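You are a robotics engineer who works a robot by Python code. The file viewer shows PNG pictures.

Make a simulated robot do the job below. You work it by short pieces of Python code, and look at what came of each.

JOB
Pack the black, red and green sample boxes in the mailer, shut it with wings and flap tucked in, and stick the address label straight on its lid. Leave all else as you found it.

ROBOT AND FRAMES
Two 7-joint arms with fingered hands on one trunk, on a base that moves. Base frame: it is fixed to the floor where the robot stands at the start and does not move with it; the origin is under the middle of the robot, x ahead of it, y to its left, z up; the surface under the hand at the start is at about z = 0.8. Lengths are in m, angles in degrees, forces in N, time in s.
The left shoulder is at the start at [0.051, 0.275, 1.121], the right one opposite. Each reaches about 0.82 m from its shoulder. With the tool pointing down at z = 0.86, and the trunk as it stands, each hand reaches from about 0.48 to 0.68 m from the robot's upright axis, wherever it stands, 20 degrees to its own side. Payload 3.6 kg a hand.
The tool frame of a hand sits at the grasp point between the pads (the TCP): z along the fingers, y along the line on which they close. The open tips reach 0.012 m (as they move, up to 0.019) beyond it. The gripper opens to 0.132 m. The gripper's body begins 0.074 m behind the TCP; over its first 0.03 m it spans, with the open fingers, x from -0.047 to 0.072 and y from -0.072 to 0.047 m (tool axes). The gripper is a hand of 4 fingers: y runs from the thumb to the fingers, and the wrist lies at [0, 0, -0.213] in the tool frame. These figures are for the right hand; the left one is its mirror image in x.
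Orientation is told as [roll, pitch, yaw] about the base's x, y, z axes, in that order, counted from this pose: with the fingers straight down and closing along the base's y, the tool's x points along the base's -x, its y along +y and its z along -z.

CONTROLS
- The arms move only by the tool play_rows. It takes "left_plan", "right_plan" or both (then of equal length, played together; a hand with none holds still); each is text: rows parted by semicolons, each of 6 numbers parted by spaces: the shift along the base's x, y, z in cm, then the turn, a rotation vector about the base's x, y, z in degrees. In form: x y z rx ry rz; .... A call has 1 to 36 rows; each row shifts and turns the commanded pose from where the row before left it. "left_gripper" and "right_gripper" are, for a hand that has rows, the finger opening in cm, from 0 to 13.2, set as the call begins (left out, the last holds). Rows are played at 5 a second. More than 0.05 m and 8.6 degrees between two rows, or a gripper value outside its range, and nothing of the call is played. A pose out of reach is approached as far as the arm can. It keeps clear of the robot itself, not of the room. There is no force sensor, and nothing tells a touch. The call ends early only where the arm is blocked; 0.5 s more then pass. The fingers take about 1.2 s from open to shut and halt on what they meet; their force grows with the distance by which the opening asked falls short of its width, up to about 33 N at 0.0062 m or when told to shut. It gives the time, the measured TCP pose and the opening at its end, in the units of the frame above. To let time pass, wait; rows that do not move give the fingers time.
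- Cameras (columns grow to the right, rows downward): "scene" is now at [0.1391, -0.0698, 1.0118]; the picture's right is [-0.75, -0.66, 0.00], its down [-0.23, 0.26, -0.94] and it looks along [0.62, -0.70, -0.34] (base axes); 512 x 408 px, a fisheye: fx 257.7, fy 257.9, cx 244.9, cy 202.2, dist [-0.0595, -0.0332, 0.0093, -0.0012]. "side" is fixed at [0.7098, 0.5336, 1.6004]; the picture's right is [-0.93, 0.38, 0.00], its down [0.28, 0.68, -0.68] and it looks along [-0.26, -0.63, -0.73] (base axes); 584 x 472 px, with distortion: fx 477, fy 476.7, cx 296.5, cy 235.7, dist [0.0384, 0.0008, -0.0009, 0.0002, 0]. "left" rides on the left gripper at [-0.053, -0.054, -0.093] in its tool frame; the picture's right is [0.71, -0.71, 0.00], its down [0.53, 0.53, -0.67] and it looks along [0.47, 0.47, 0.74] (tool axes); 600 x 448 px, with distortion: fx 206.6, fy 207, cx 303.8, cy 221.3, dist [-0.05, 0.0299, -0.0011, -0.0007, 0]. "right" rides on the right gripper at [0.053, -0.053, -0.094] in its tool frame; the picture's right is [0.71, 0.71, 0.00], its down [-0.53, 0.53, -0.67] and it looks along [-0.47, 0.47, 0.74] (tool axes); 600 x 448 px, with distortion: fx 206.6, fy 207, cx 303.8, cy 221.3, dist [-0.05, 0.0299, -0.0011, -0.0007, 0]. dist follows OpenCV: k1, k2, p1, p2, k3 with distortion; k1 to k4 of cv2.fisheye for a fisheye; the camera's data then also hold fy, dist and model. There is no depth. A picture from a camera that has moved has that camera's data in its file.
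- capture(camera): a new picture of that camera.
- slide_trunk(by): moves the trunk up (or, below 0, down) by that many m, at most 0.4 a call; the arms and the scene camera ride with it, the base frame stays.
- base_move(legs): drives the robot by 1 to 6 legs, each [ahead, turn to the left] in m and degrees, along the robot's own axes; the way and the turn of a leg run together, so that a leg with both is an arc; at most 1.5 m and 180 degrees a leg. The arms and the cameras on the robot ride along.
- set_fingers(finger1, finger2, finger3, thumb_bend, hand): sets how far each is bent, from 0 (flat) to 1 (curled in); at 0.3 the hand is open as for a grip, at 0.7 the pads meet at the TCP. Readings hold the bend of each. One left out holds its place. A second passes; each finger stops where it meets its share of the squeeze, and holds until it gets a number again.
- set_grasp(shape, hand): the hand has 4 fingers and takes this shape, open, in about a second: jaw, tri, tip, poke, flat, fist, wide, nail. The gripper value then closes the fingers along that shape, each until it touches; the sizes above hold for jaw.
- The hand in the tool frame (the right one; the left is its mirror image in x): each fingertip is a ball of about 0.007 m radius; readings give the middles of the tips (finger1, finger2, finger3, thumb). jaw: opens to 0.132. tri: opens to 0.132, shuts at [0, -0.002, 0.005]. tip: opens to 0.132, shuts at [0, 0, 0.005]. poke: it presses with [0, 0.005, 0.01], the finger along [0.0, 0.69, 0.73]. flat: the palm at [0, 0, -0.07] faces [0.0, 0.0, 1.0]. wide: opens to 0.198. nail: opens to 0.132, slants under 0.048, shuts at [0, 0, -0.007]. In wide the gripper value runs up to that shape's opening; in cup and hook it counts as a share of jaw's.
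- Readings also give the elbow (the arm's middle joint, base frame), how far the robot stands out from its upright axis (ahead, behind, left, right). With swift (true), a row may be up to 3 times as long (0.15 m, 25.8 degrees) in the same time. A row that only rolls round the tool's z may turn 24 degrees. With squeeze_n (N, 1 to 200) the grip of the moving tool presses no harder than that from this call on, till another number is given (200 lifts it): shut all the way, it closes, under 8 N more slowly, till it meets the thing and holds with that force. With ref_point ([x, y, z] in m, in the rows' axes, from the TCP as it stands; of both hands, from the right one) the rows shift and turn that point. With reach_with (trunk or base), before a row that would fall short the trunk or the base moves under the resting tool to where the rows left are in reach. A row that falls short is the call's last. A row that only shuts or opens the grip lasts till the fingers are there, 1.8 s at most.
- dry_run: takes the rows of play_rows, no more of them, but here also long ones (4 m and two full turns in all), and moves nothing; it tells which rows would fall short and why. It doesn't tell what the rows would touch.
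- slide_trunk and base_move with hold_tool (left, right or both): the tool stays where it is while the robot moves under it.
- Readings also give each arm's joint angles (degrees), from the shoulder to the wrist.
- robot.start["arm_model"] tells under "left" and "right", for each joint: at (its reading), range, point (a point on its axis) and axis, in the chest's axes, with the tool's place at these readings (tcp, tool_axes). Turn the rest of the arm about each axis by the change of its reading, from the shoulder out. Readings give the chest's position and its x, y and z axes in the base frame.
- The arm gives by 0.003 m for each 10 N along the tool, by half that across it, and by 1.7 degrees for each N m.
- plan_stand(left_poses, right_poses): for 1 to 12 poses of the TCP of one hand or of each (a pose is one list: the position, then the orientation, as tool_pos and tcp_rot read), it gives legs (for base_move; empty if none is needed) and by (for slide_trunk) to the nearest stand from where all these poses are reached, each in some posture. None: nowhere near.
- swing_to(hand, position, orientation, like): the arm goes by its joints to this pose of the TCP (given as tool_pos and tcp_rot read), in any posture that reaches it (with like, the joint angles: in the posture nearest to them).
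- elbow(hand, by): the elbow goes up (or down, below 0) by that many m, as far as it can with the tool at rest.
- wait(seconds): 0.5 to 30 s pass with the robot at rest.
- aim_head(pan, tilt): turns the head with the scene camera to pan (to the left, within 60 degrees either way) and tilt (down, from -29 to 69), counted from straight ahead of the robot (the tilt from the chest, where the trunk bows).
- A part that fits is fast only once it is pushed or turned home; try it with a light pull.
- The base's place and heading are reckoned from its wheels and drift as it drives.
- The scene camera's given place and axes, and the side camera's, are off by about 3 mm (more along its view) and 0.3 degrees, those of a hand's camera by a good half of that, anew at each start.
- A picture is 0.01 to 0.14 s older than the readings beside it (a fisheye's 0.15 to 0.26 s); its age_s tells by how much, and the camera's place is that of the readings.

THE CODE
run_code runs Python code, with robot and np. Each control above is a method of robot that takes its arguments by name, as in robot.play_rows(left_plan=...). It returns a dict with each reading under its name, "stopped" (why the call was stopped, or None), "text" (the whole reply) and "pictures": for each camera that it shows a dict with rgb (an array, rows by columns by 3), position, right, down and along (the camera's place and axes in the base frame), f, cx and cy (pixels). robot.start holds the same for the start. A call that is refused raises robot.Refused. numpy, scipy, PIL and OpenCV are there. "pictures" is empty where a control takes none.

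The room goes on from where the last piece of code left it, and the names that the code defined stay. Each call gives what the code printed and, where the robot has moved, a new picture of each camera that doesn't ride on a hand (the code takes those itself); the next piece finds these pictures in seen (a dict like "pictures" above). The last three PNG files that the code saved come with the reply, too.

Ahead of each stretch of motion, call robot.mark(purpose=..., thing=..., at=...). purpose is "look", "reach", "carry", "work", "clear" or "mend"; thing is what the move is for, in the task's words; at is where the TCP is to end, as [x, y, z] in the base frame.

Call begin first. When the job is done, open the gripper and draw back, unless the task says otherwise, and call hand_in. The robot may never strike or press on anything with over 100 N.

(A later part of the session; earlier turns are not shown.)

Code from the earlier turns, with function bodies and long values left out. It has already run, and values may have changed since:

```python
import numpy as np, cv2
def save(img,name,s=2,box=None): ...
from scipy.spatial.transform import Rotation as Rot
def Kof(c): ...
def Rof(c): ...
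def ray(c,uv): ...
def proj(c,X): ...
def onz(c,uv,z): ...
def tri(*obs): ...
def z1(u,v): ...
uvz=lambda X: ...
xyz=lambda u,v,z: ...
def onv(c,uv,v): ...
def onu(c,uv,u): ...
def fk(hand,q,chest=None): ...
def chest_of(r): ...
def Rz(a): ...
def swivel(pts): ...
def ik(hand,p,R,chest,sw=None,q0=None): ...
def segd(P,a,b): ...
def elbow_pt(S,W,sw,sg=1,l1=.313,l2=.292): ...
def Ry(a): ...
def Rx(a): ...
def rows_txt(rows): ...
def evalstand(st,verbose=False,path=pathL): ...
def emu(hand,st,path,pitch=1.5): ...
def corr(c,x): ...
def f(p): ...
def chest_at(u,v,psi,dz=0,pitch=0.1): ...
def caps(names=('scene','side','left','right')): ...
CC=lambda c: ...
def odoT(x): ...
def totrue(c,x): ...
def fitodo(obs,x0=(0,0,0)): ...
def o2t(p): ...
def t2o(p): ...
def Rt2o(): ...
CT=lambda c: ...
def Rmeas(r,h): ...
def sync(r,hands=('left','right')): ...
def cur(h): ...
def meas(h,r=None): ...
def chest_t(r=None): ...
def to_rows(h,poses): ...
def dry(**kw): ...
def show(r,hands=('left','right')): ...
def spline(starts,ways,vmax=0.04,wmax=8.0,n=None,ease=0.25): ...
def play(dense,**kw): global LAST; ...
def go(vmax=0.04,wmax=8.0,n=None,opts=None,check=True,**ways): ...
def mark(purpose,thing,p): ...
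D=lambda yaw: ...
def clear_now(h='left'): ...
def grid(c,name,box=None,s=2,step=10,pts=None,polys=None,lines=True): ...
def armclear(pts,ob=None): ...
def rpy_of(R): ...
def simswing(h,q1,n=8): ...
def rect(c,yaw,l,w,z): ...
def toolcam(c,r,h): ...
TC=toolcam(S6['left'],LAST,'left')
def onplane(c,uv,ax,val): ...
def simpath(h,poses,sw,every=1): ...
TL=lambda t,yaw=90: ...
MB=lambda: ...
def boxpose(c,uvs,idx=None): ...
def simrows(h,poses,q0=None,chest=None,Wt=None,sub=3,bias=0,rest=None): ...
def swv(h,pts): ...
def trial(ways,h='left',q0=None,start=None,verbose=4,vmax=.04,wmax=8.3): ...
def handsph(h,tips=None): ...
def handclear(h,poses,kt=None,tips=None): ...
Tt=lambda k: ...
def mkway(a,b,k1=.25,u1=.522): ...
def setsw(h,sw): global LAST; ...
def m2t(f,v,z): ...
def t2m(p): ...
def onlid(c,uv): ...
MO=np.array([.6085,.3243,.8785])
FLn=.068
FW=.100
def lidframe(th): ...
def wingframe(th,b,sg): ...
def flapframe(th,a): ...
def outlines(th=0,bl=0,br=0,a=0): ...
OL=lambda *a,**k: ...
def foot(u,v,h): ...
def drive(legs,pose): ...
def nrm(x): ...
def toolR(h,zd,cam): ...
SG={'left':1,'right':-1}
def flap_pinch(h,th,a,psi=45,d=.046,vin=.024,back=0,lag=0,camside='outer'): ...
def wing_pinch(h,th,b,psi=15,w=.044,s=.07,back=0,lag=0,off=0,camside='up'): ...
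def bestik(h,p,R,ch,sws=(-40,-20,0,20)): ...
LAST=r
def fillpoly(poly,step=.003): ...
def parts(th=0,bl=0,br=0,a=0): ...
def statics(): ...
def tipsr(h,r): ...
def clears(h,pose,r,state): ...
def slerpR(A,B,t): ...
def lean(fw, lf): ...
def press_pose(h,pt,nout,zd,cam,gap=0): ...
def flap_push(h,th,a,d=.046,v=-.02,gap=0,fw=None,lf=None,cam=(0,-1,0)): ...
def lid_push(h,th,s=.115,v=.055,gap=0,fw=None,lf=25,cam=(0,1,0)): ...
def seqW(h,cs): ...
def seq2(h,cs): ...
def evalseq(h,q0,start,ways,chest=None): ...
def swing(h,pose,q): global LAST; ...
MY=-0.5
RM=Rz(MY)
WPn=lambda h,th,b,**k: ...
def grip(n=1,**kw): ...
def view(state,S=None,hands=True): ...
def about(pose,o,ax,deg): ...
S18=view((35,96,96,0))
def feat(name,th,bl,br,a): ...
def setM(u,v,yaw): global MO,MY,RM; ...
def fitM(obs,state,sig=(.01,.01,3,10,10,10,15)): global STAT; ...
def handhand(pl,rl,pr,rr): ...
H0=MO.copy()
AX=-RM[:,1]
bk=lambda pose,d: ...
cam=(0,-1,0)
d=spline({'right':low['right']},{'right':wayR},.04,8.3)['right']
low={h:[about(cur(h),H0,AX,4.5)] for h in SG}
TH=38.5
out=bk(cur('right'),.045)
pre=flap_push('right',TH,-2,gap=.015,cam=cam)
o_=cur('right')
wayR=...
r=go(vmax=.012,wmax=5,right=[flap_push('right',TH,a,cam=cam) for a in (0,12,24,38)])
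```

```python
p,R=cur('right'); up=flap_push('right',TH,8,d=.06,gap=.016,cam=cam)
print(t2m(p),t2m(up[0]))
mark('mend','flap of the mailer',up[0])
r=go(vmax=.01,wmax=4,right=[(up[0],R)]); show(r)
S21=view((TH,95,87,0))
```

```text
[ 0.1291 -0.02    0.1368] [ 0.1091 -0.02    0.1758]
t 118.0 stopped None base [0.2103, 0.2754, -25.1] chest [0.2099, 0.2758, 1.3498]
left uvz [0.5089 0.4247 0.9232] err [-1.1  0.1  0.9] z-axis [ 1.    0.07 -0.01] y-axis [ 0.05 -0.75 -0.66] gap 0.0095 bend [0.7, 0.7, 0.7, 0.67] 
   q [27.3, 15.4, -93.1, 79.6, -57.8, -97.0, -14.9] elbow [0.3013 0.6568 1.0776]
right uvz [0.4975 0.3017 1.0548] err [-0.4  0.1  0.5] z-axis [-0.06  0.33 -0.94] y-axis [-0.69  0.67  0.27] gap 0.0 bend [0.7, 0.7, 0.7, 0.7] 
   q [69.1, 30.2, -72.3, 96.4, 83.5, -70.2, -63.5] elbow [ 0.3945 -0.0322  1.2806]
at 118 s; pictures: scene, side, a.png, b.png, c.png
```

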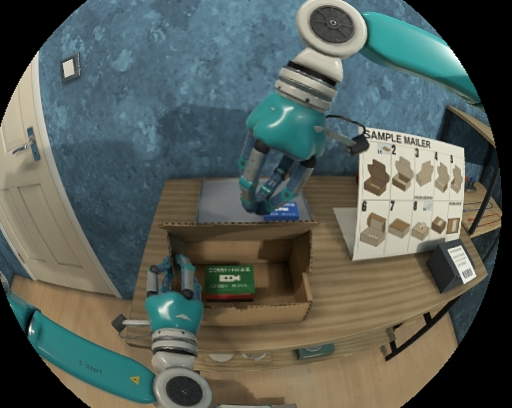

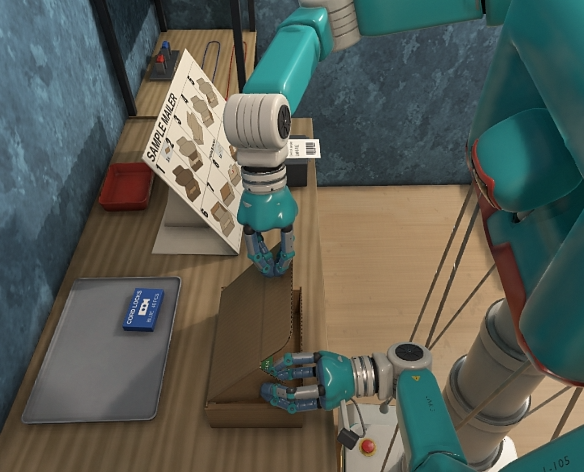

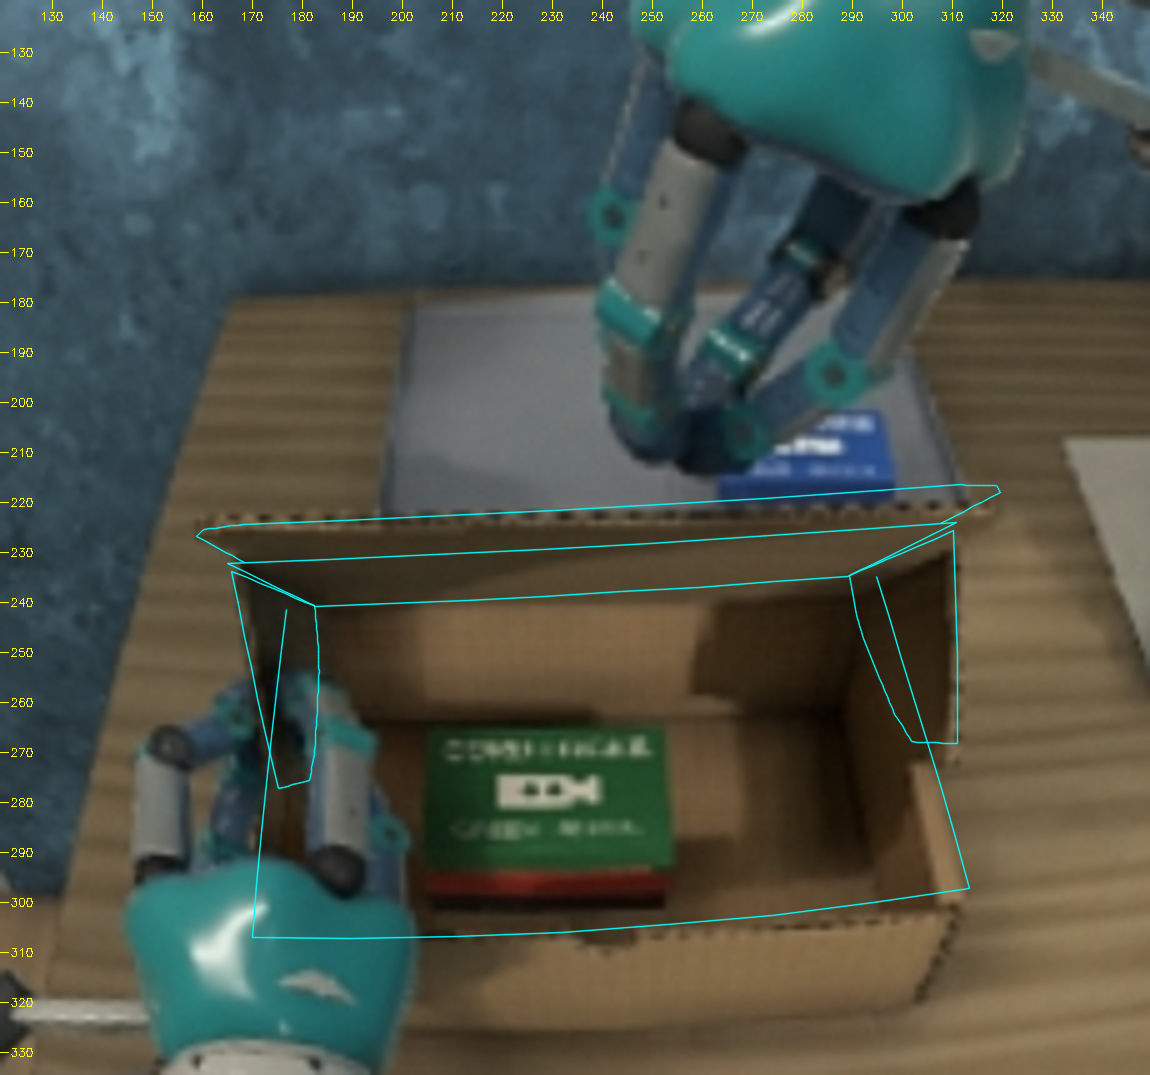

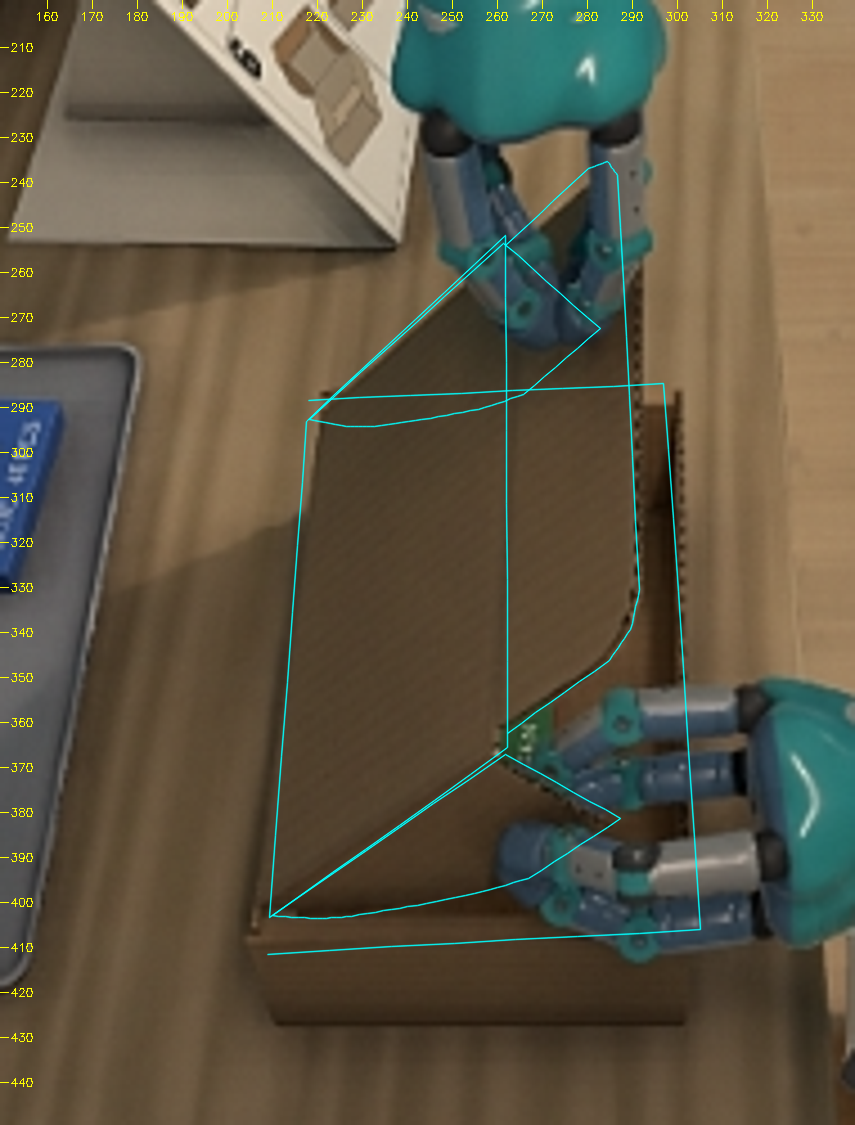

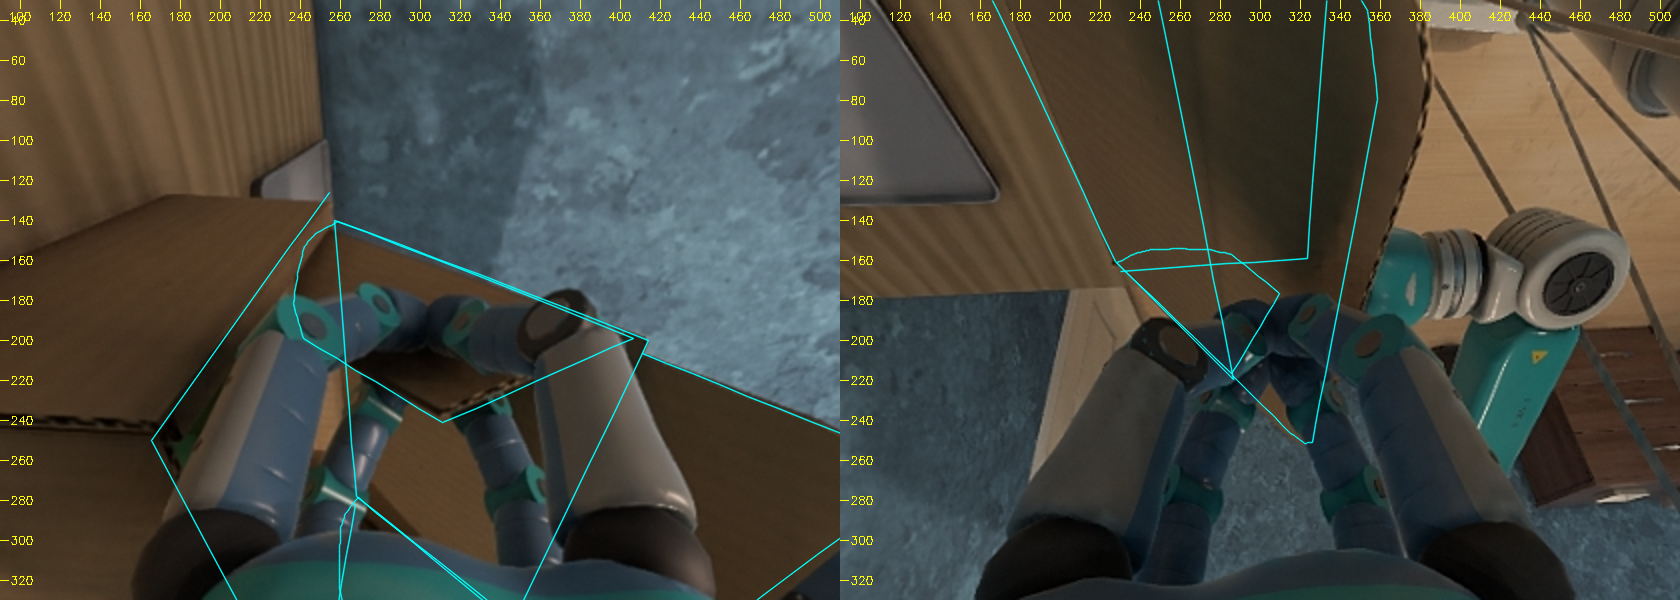

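```python
S=S21
ST=fitM([(S['side'],'FRt',(301,286.5)),(S['side'],'BRt',(220.5,287)),(S['side'],'BLb',(210.5,427)),(S['side'],'FLb',(302,427)),(S['side'],'BLt',(204.5,408.3)),(S['side'],'flapedge',(291.7,285)),(S['side'],'flapedge',(291.5,320)),(S['scene'],'flapedge',(190,223)),(S['scene'],'flapedge',(280,221.5)),
 (S['scene'],'FRt',(312,303)),(S['scene'],'FRb',(303.5,321)),(S['left'],'BLt',(255,130.5)),(S['left'],'WL',(308.5,237)),(S['side'],'cornerL',(260,366)),(S['right'],'flapedge',(381,100)),(S['right'],'flapedge',(366,160))],(38.5,95,87,0))
TH=ST[0]
def flap_c(th,a,psi=50,d=.046,v=0,back=0,camside='outer'):
    p,R=flap_pinch('right',th,a,psi=psi,d=d,vin=FW+v,back=back,camside='outer')
    if camside=='side':
        o,vv,dd,n=flapframe(th,a); R=toolR('right',R[:,2],-vv)
    return p,R
L0=cur('left')
for cs in ('outer','side'):
  for a in (0,40,62,80,90):
    p=flap_c(TH,a,camside=cs); print(cs,a,clears('right',p,.009,(TH,95,87,a)),handhand(L0,.008,p,.009))
  pre=flap_c(TH,0,back=.045,camside=cs); print(np.degrees(Rot.from_matrix(pre[1]@cur('right')[1].T).magnitude()),t2m(pre[0]))
  trial([pre]+[flap_c(TH,a,camside=cs) for a in (0,20,40,60,80)],h='right',verbose=4)
```

```text
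pose [ 0.6031  0.3183 -2.7433] th,bl,br,a [39.1 98.  87.  -0. ] res [ 2.2  0.2  3.3 -1.2  1.2  0.4 -0.   1.6  0.6 -0.4  0.6 -0.2  1.9  2.8  0.2  0.3 -0.4  1.4  1.1  0.4  0.1 -0.   0.2  0.4 -1.4 -7.9]
outer 0 {'lid': 33, 'wl': 104, 'wr': 78, 'flap': -3, 'walls': 130, 'card': 280, 'table': 207} 77
outer 40 {'lid': 33, 'wl': 100, 'wr': 64, 'flap': -3, 'walls': 84, 'card': 283, 'table': 160} 55
outer 62 {'lid': 33, 'wl': 94, 'wr': 52, 'flap': -3, 'walls': 61, 'card': 268, 'table': 100} 49
outer 80 {'lid': 33, 'wl': 89, 'wr': 39, 'flap': -3, 'walls': 30, 'card': 248, 'table': 37} 47
outer 90 {'lid': 32, 'wl': 88, 'wr': 32, 'flap': -3, 'walls': 11, 'card': 228, 'table': 7} 47
115.12723110454982 [ 0.1423 -0.0321  0.1753]
rows 28 min clear 0.257 at 27, max err 0.000, joint margin 15 end [  39.   15. -110.   67.  -96.  -79.  -95.] -2
    [0.496 0.301 1.054] [ 69.  31. -73.  98.  82. -70. -64.] -8 c0.297
    [0.474 0.296 1.054] [ 70.  34. -79. 113.  64. -66. -71.] -3 c0.336
    [0.463 0.294 1.054] [ 71.  38. -87. 124.  41. -63. -82.] 1 c0.347
    [0.46  0.293 1.054] [ 69.  42. -95. 129.  17. -54. -96.] 5 c0.357
    [0.482 0.321 1.026] [  66.   38.  -99.  119.   -1.  -43. -105.] 6 c0.333
    [0.466 0.322 1.004] [  48.   32. -102.  112.  -46.  -57. -108.] -7 c0.341
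    [0.465 0.322 0.977] [  41.   23. -107.   87.  -84.  -69. -100.] -6 c0.294
side 0 {'lid': 33, 'wl': 104, 'wr': 59, 'flap': -3, 'walls': 130, 'card': 239, 'table': 207} 77
side 40 {'lid': 33, 'wl': 100, 'wr': 54, 'flap': -3, 'walls': 84, 'card': 241, 'table': 160} 55
side 62 {'lid': 33, 'wl': 94, 'wr': 41, 'flap': -3, 'walls': 61, 'card': 229, 'table': 100} 49
side 80 {'lid': 33, 'wl': 89, 'wr': 24, 'flap': -3, 'walls': 30, 'card': 214, 'table': 37} 47
side 90 {'lid': 32, 'wl': 88, 'wr': 15, 'flap': -3, 'walls': 11, 'card': 205, 'table': 7} 47
46.89335059472894 [ 0.1423 -0.0321  0.1753]
rows 19 min clear 0.257 at 18, max err 0.000, joint margin 16 end [  21.   17.  -79.   67. -128.  -60.    3.] -36
    [0.493 0.301 1.054] [ 68.  32. -73.  99.  81. -69. -62.] -8 c0.298
    [0.461 0.293 1.054] [ 55.  42. -75. 125.  38. -56. -49.] -12 c0.350
    [0.479 0.321 1.021] [ 39.  36. -75. 119.   2. -46. -50.] -24 c0.338
    [0.465 0.322 0.998] [ 15.  28. -69. 108. -57. -29. -44.] -48 c0.336
    [0.467 0.322 0.971] [  18.   21.  -77.   78. -122.  -50.    0.] -40 c0.276
at 118 s; pictures: none, as the robot has not moved
```

```python
Rp=flap_c(TH,0,camside='side')[1]; nin=flapframe(TH,0)[3]; tp=tipsr('right',1.)[:,:2]
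side_of=(np.c_[tp,np.zeros(4)]@Rp.T)@nin; print('inner(+)/outer(-) f1,f2,f3,thumb',side_of.round(2)); OUT=side_of<0
def flap_tip(th,a,fw,lf,d=.046,v=0,gap=0,R=None):
    o,vv,dd,n=flapframe(th,a)
    if R is None: R=toolR('right',lean(fw,lf),-RM[:,1])
    t=tipsr('right',.0075)[OUT]@R.T; sup=(t@n).max()+.006; mid=t.mean(0); mid=mid-n*(mid@n)
    return o+v*vv+d*dd-mid-n*(.0015+sup+gap),R
rr=np.where(OUT,.0075,.065)
P80=flap_c(TH,78,camside='side'); Pend=flap_tip(50,100,55,-12)
seq=[(TH,78,0),(TH,80,.25),(TH+1,84,.5),(TH+5,92,.75),(50,100,1)]
poses=[flap_tip(t,a,0,0,R=slerpR(P80[1],Pend[1],k)) for t,a,k in seq]+[flap_tip(t,a,52,-12,d=dd) for t,a,dd in((56,110,.044),(61,112,.042),(64,112,.040))]
sts=[(t,a) for t,a,k in seq]+[(56,110),(61,112),(64,112)]
for p,(t,a) in zip(poses,sts):
    Lp=lid_push('left',t,s=.07,v=.02,lf=32,cam=(0,1,0)); o,vv,dd,n=flapframe(t,a)
    print(round(t),a,t2m(p[0]).round(3),p[1][:,2].round(2),clears('right',p,rr,(t,88,88,a)),'hh',handhand(Lp,.0075,p,rr),'flap tip',t2m(o+FLn*dd).round(3))
pre=flap_c(TH,0,back=.045,camside='side')
trial([pre]+[flap_c(TH,a,camside='side') for a in (0,20,40,60,78)]+poses,h='right',verbose=3)
```

```text
inner(+)/outer(-) f1,f2,f3,thumb [ 0.71  0.71 -0.71 -0.71]
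39 78 [ 0.135 -0.003  0.089] [0.71 0.61 0.35] {'lid': 16, 'wl': 65, 'wr': 28, 'flap': -2, 'walls': 24, 'card': 218, 'table': 46} hh 51 flap tip [0.15  0.    0.079]
39 80 [ 0.136 -0.003  0.089] [0.86 0.49 0.14] {'lid': 34, 'wl': 66, 'wr': 38, 'flap': -2, 'walls': 31, 'card': 241, 'table': 90} hh 68 flap tip [ 0.149 -0.     0.077]
40 84 [ 0.139 -0.002  0.085] [ 0.93  0.35 -0.1 ] {'lid': 35, 'wl': 68, 'wr': 47, 'flap': -2, 'walls': 31, 'card': 252, 'table': 106} hh 77 flap tip [0.147 0.    0.07 ]
44 92 [ 0.143 -0.002  0.071] [ 0.92  0.21 -0.34] {'lid': 36, 'wl': 68, 'wr': 53, 'flap': -2, 'walls': 19, 'card': 258, 'table': 95} hh 77 flap tip [ 0.146 -0.     0.053]
50 100 [ 0.146 -0.001  0.054] [ 0.82  0.08 -0.57] {'lid': 32, 'wl': 66, 'wr': 62, 'flap': -2, 'walls': 12, 'card': 267, 'table': 80} hh 73 flap tip [0.142 0.    0.032]
56 110 [ 0.143 -0.001  0.037] [ 0.79  0.09 -0.61] {'lid': 23, 'wl': 65, 'wr': 61, 'flap': -2, 'walls': 7, 'card': 263, 'table': 64} hh 66 flap tip [ 0.134 -0.     0.013]
61 112 [ 0.144 -0.001  0.027] [ 0.79  0.09 -0.61] {'lid': 17, 'wl': 65, 'wr': 62, 'flap': -2, 'walls': 8, 'card': 261, 'table': 54} hh 64 flap tip [ 0.132 -0.     0.001]
64 112 [ 0.145 -0.001  0.022] [ 0.79  0.09 -0.61] {'lid': 15, 'wl': 66, 'wr': 62, 'flap': -2, 'walls': 9, 'card': 260, 'table': 49} hh 63 flap tip [ 0.132  0.    -0.006]
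rows 29 min clear 0.264 at 17, max err 0.000, joint margin 16 end [ -6.  -3. -51.  95. -43. -53. -81.] -99
    [0.493 0.301 1.054] [ 68.  31. -73.  99.  81. -69. -62.] -8 c0.298
    [0.464 0.294 1.054] [ 60.  40. -75. 121.  51. -58. -50.] -9 c0.341
    [0.459 0.293 1.054] [ 44.  44. -74. 128.  16. -49. -48.] -17 c0.355
    [0.475 0.321 1.017] [ 35.  35. -75. 119.  -8. -45. -51.] -28 c0.343
    [0.465 0.322 1.   ] [ 17.  29. -70. 109. -51. -31. -46.] -46 c0.338
    [0.465 0.322 0.98 ] [  14.   24.  -72.   90. -111.  -37.   -7.] -47 c0.300
    [0.467 0.322 0.968] [  17.   19.  -76.   76. -122.  -51.   -3.] -44 c0.282
    [0.465 0.322 0.965] [  0.  14. -60.  93. -95. -32. -34.] -77 c0.350
    [0.46  0.324 0.949] [ -7.   4. -55. 100. -57. -41. -74.] -95 c0.397
    [0.46  0.325 0.909] [ -6.  -3. -51.  97. -42. -55. -83.] -99 c0.397
at 118 s; pictures: none, as the robot has not moved
```

```python
pre=flap_c(TH,0,back=.06,camside='side'); c0=cur('right')
way=[(m2t(.126,-.033,.197),slerpR(c0[1],pre[1],.5)),pre,flap_c(TH,0,camside='side')]
d=spline({'right':c0},{'right':way},.02,8)['right']
cl=[clears('right',p,min(.024,.008+.008*i),(TH,95,87,0))['flap'] for i,p in enumerate(d)]; print(cl)
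if min(cl)>=3:
    mark('reach','flap of the mailer',way[-1][0])
    r=go(vmax=.02,wmax=8,right=way,opts=dict(right_gripper=3.4,squeeze_n=12)); show(r)
    S22=view((TH,95,87,0))
```

```text
[12, 9, 8, 9, 9, 11, 12, 5, 5, 6, 7]
t 120.7 stopped None base [0.2102, 0.2754, -25.1] chest [0.2097, 0.2758, 1.3498]
left uvz [0.5084 0.4246 0.9232] err [-1.6 -0.   0.9] z-axis [ 1.    0.07 -0.01] y-axis [ 0.05 -0.75 -0.66] gap 0.0094 bend [0.7, 0.7, 0.7, 0.67] 
   q [27.3, 15.4, -93.1, 79.6, -57.8, -97.1, -14.9] elbow [0.3013 0.6568 1.0776]
right uvz [0.4814 0.3227 1.0273] err [-1.1  1.9  0.3] z-axis [ 0.51  0.62 -0.59] y-axis [-0.81  0.58 -0.1 ] gap 0.0335 bend [0.6, 0.6, 0.6, 0.6] 
   q [44.7, 36.7, -75.4, 118.9, 14.6, -46.2, -49.3] elbow [ 0.314  -0.0926  1.1812]
at 121 s; pictures: scene, side, a.png, b.png, c.png
```

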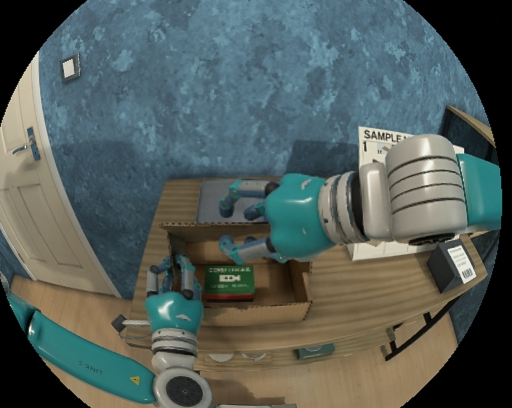

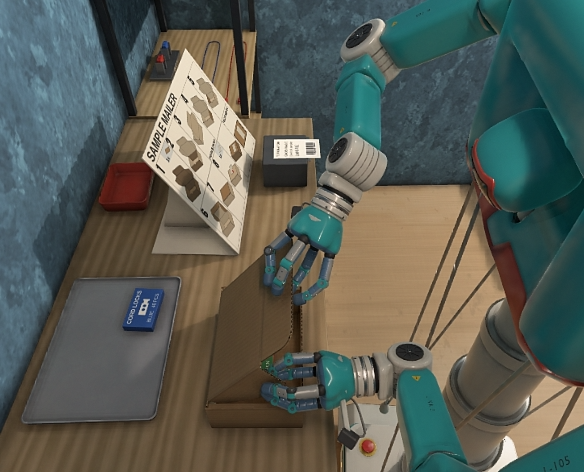

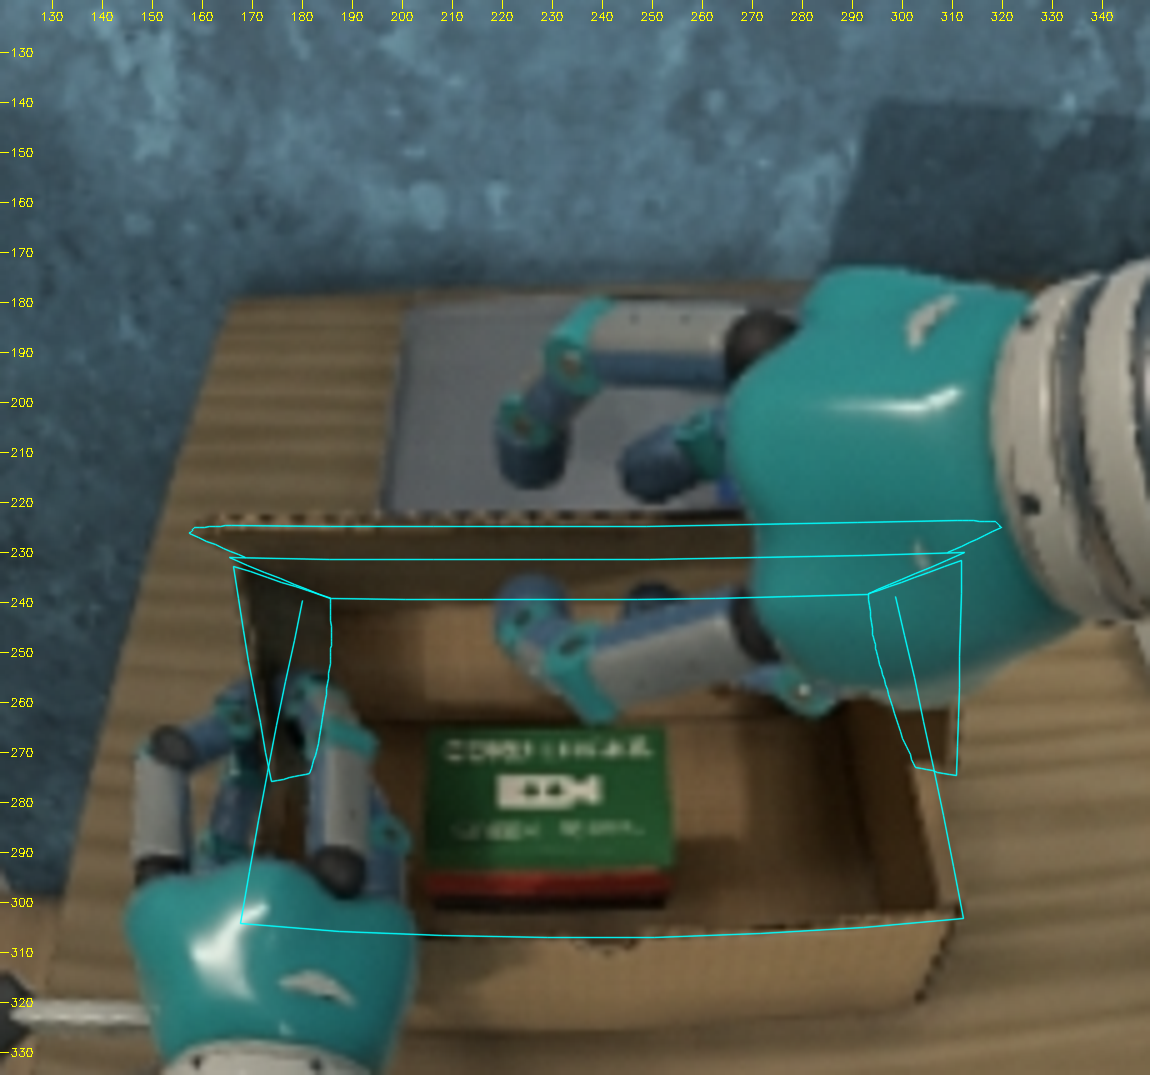

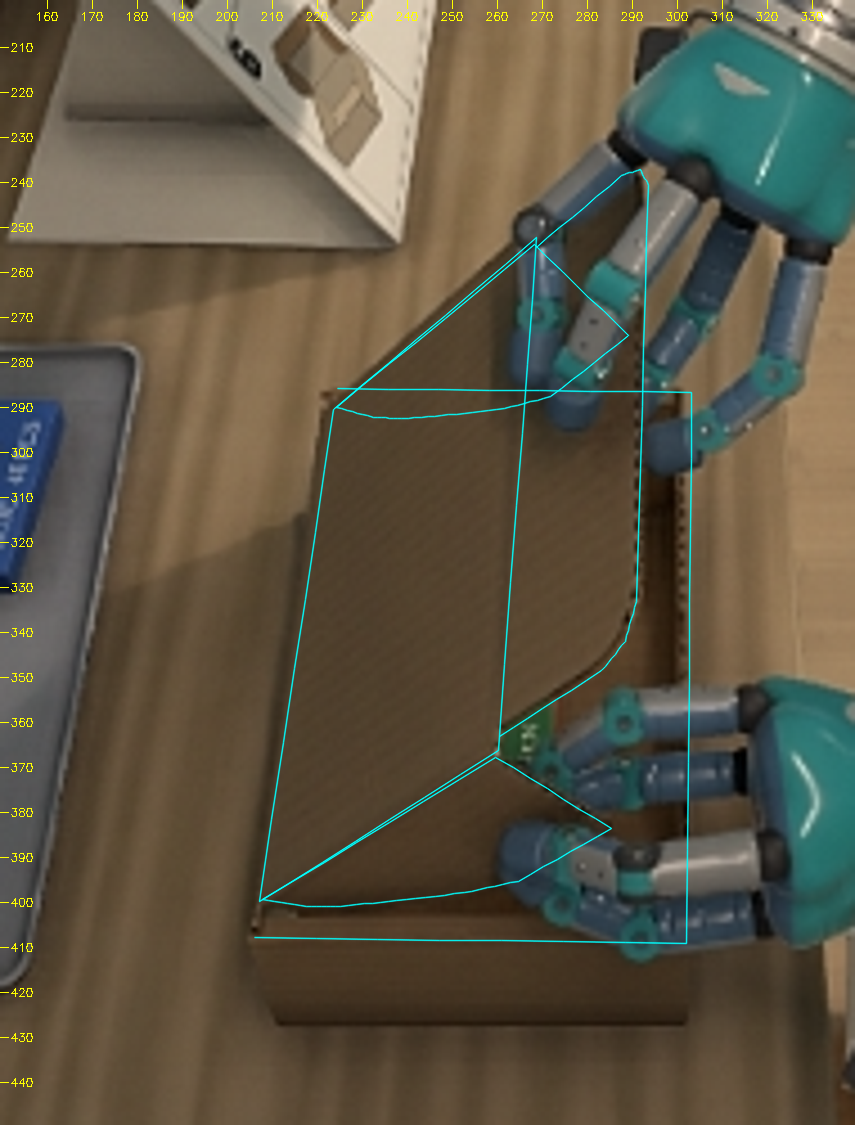

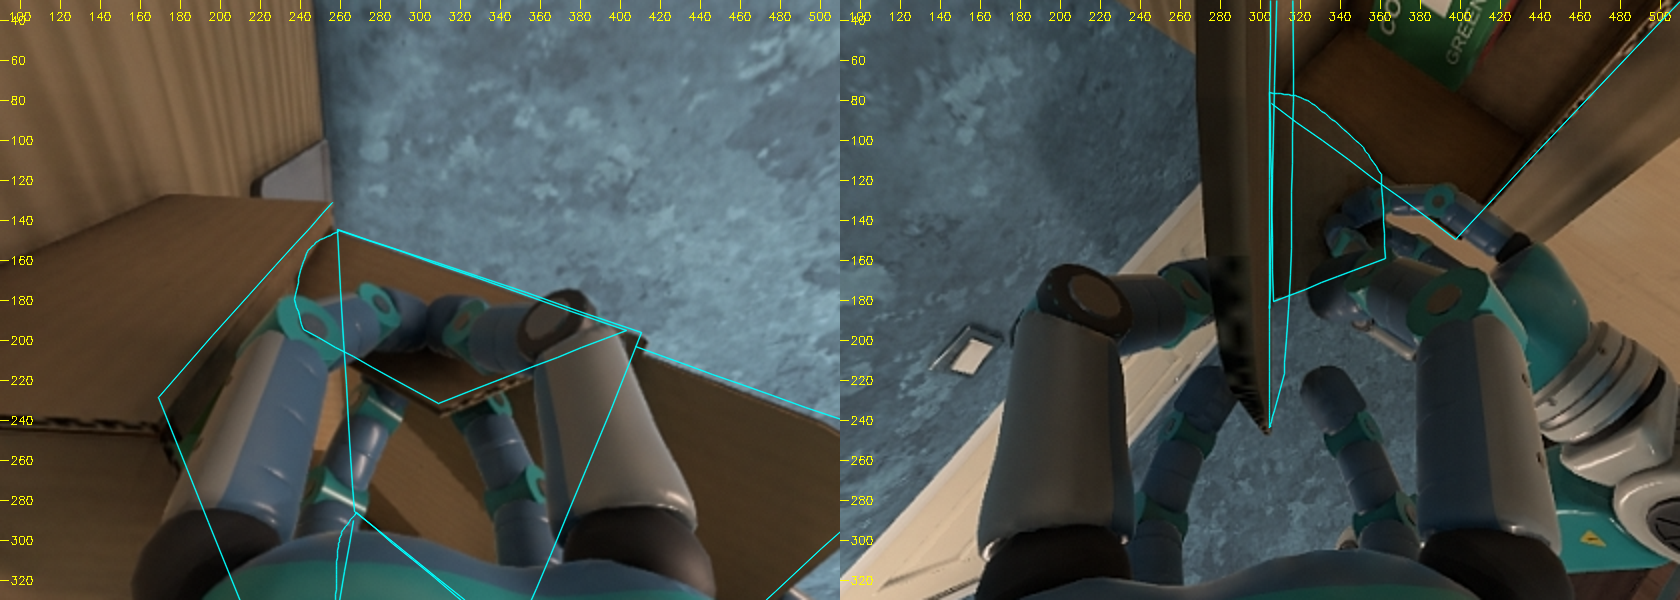

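```python
import inspect
print(TH,MO,MY,OUT)
S=view((TH,90,87,0)); show(LAST)
```

```text
39.079013998840665 [0.6031 0.3183 0.8785] -2.7433138887243773 [False False  True  True]
t 120.7 stopped None base [0.2102, 0.2754, -25.1] chest [0.2097, 0.2758, 1.3498]
left uvz [0.5084 0.4246 0.9232] err [-1.6 -0.   0.9] z-axis [ 1.    0.07 -0.01] y-axis [ 0.05 -0.75 -0.66] gap 0.0094 bend [0.7, 0.7, 0.7, 0.67] 
   q [27.3, 15.4, -93.1, 79.6, -57.8, -97.1, -14.9] elbow [0.3013 0.6568 1.0776]
right uvz [0.4814 0.3227 1.0273] err [-1.1  1.9  0.3] z-axis [ 0.51  0.62 -0.59] y-axis [-0.81  0.58 -0.1 ] gap 0.0335 bend [0.6, 0.6, 0.6, 0.6] 
   q [44.7, 36.7, -75.4, 118.9, 14.6, -46.2, -49.3] elbow [ 0.314  -0.0926  1.1812]
at 121 s; pictures: a.png, b.png, c.png
```

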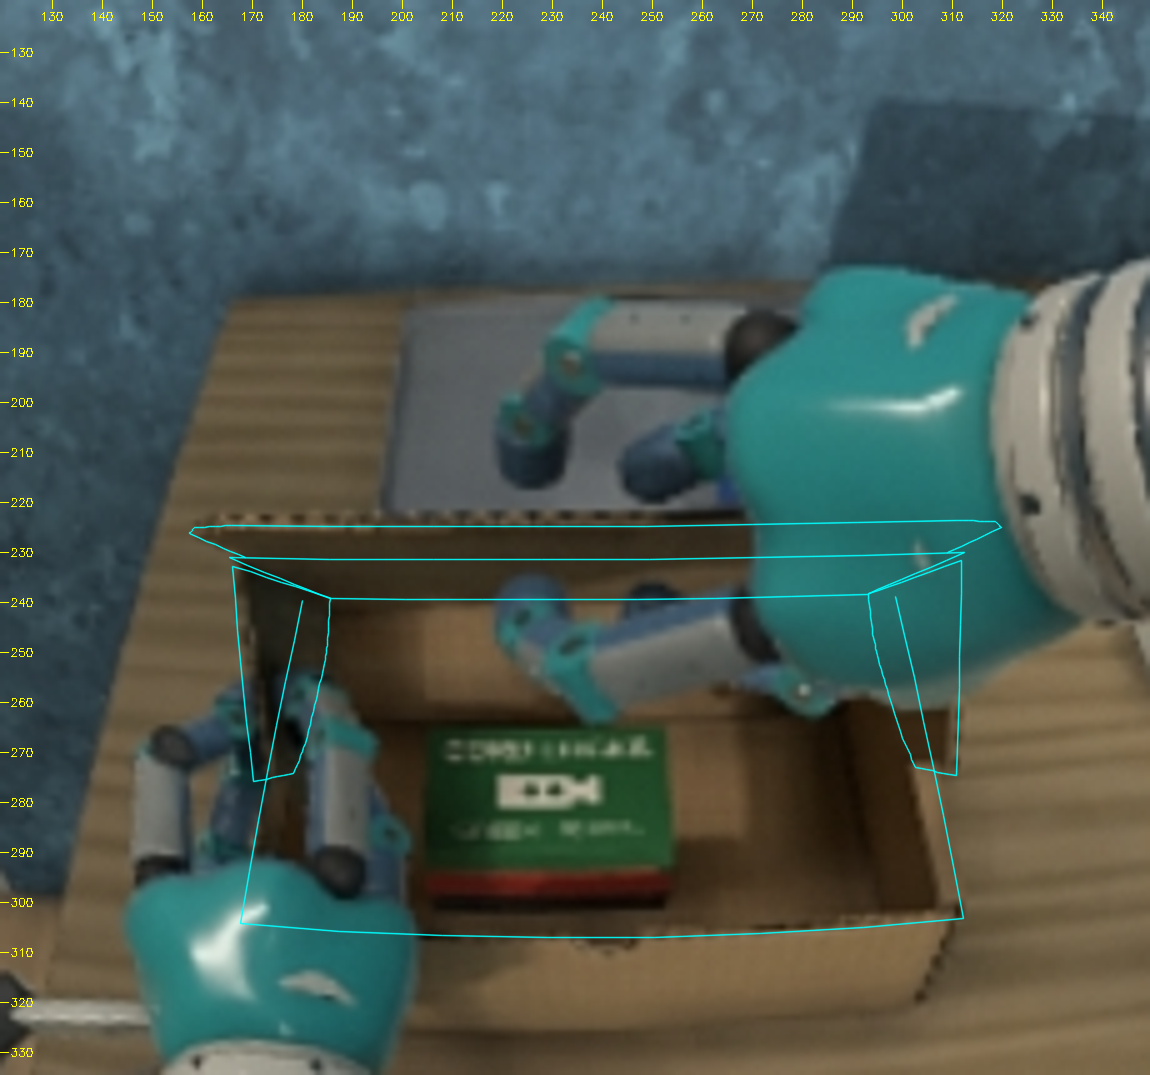

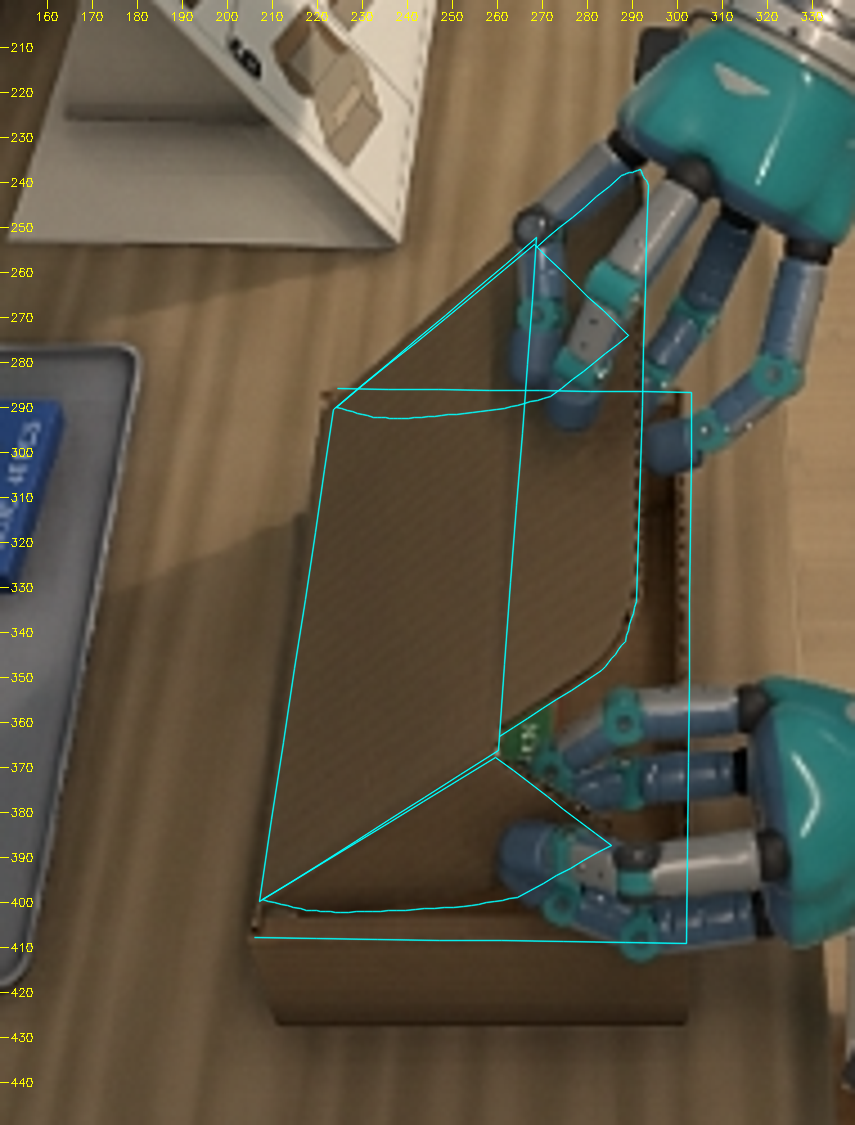

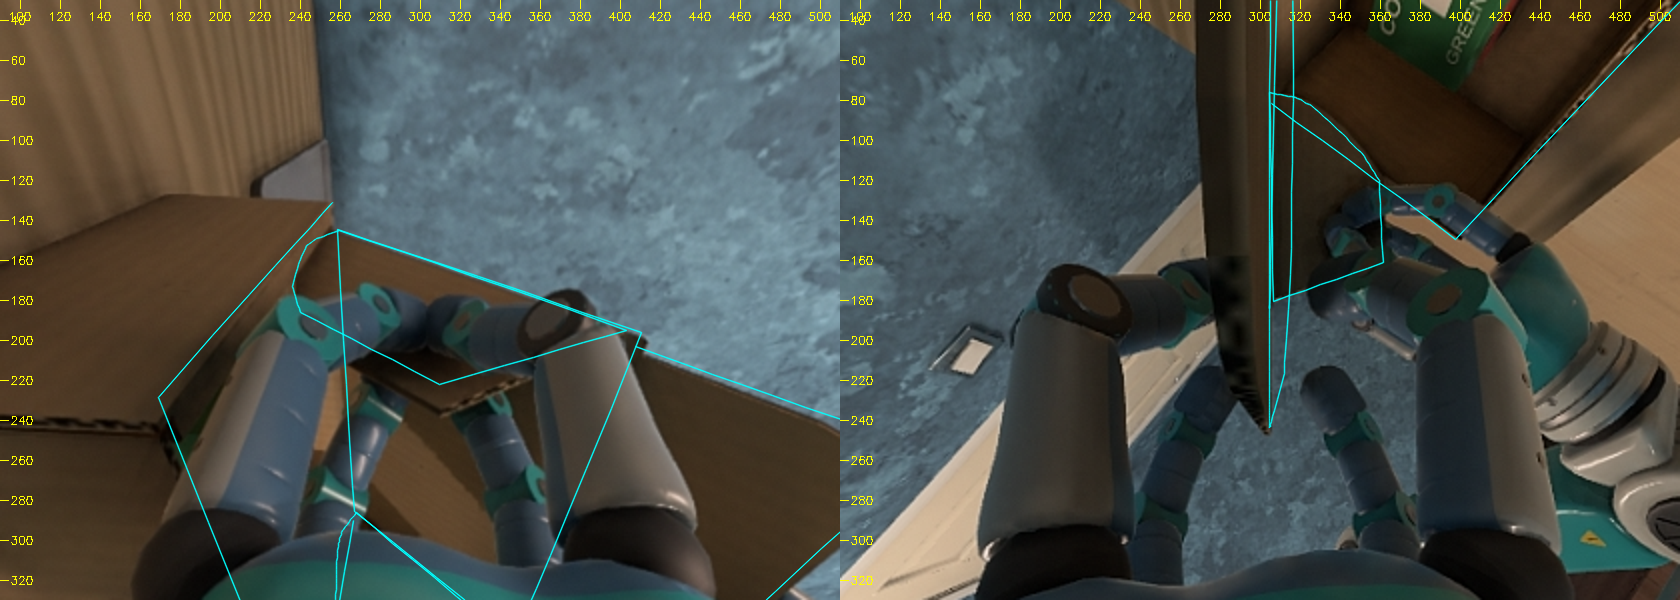

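```python
def fc(th,a,off=.0015,**k):
    p,R=flap_c(th,a,camside='side',**k); n=flapframe(th,a)[3]; return p-off*n,R
for a in (0,20,40,58):
    print(a,clears('right',fc(TH,a),.0075,(TH,90,87,a)),handhand(cur('left'),.0075,fc(TH,a),.0075))
trial([fc(TH,a) for a in (10,20,30,40,50,58)],h='right',wmax=6)
mark('work','flap',fc(TH,30)[0])
r=play({'right':[fc(TH,0)]},right_gripper=0.3,squeeze_n=12)
r=grip(right_gripper=0.3); show(r)
S=view((TH,90,87,0))
```

```text
0 {'lid': 33, 'wl': 105, 'wr': 59, 'flap': -6, 'walls': 132, 'card': 238, 'table': 208} 79
20 {'lid': 33, 'wl': 104, 'wr': 58, 'flap': -6, 'walls': 110, 'card': 244, 'table': 186} 68
40 {'lid': 33, 'wl': 102, 'wr': 54, 'flap': -6, 'walls': 86, 'card': 241, 'table': 163} 56
58 {'lid': 33, 'wl': 99, 'wr': 44, 'flap': -6, 'walls': 67, 'card': 233, 'table': 116} 49
rows 12 min clear 0.307 at 11, max err 0.000, joint margin 25 end [  13.   25.  -71.   93. -105.  -34.  -11.] -49
    [0.482 0.321 1.026] [ 44.  37. -75. 119.  12. -46. -49.] -20 c0.334
    [0.47  0.321 1.013] [ 28.  33. -74. 117. -23. -41. -51.] -34 c0.346
    [0.464 0.322 0.994] [ 10.  26. -65. 103. -76. -24. -34.] -54 c0.328
t 122.1 stopped None base [0.2103, 0.2754, -25.1] chest [0.21, 0.2759, 1.3498]
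left uvz [0.5084 0.4246 0.9229] err [-1.6 -0.   0.6] z-axis [ 1.    0.07 -0.01] y-axis [ 0.05 -0.75 -0.66] gap 0.0095 bend [0.7, 0.7, 0.7, 0.67] 
   q [27.2, 15.4, -93.2, 79.6, -57.8, -97.1, -15.0] elbow [0.3013 0.6568 1.0776]
right uvz [0.4851 0.3217 1.0286] err [1.5 0.9 0.6] z-axis [ 0.52  0.62 -0.6 ] y-axis [-0.81  0.58 -0.1 ] gap 0.0065 bend [0.69, 0.69, 0.69, 0.68] 
   q [45.0, 36.7, -75.3, 118.6, 14.9, -46.1, -49.3] elbow [ 0.3135 -0.092   1.1808]
at 122 s; pictures: scene, side, a.png, b.png, c.png
```

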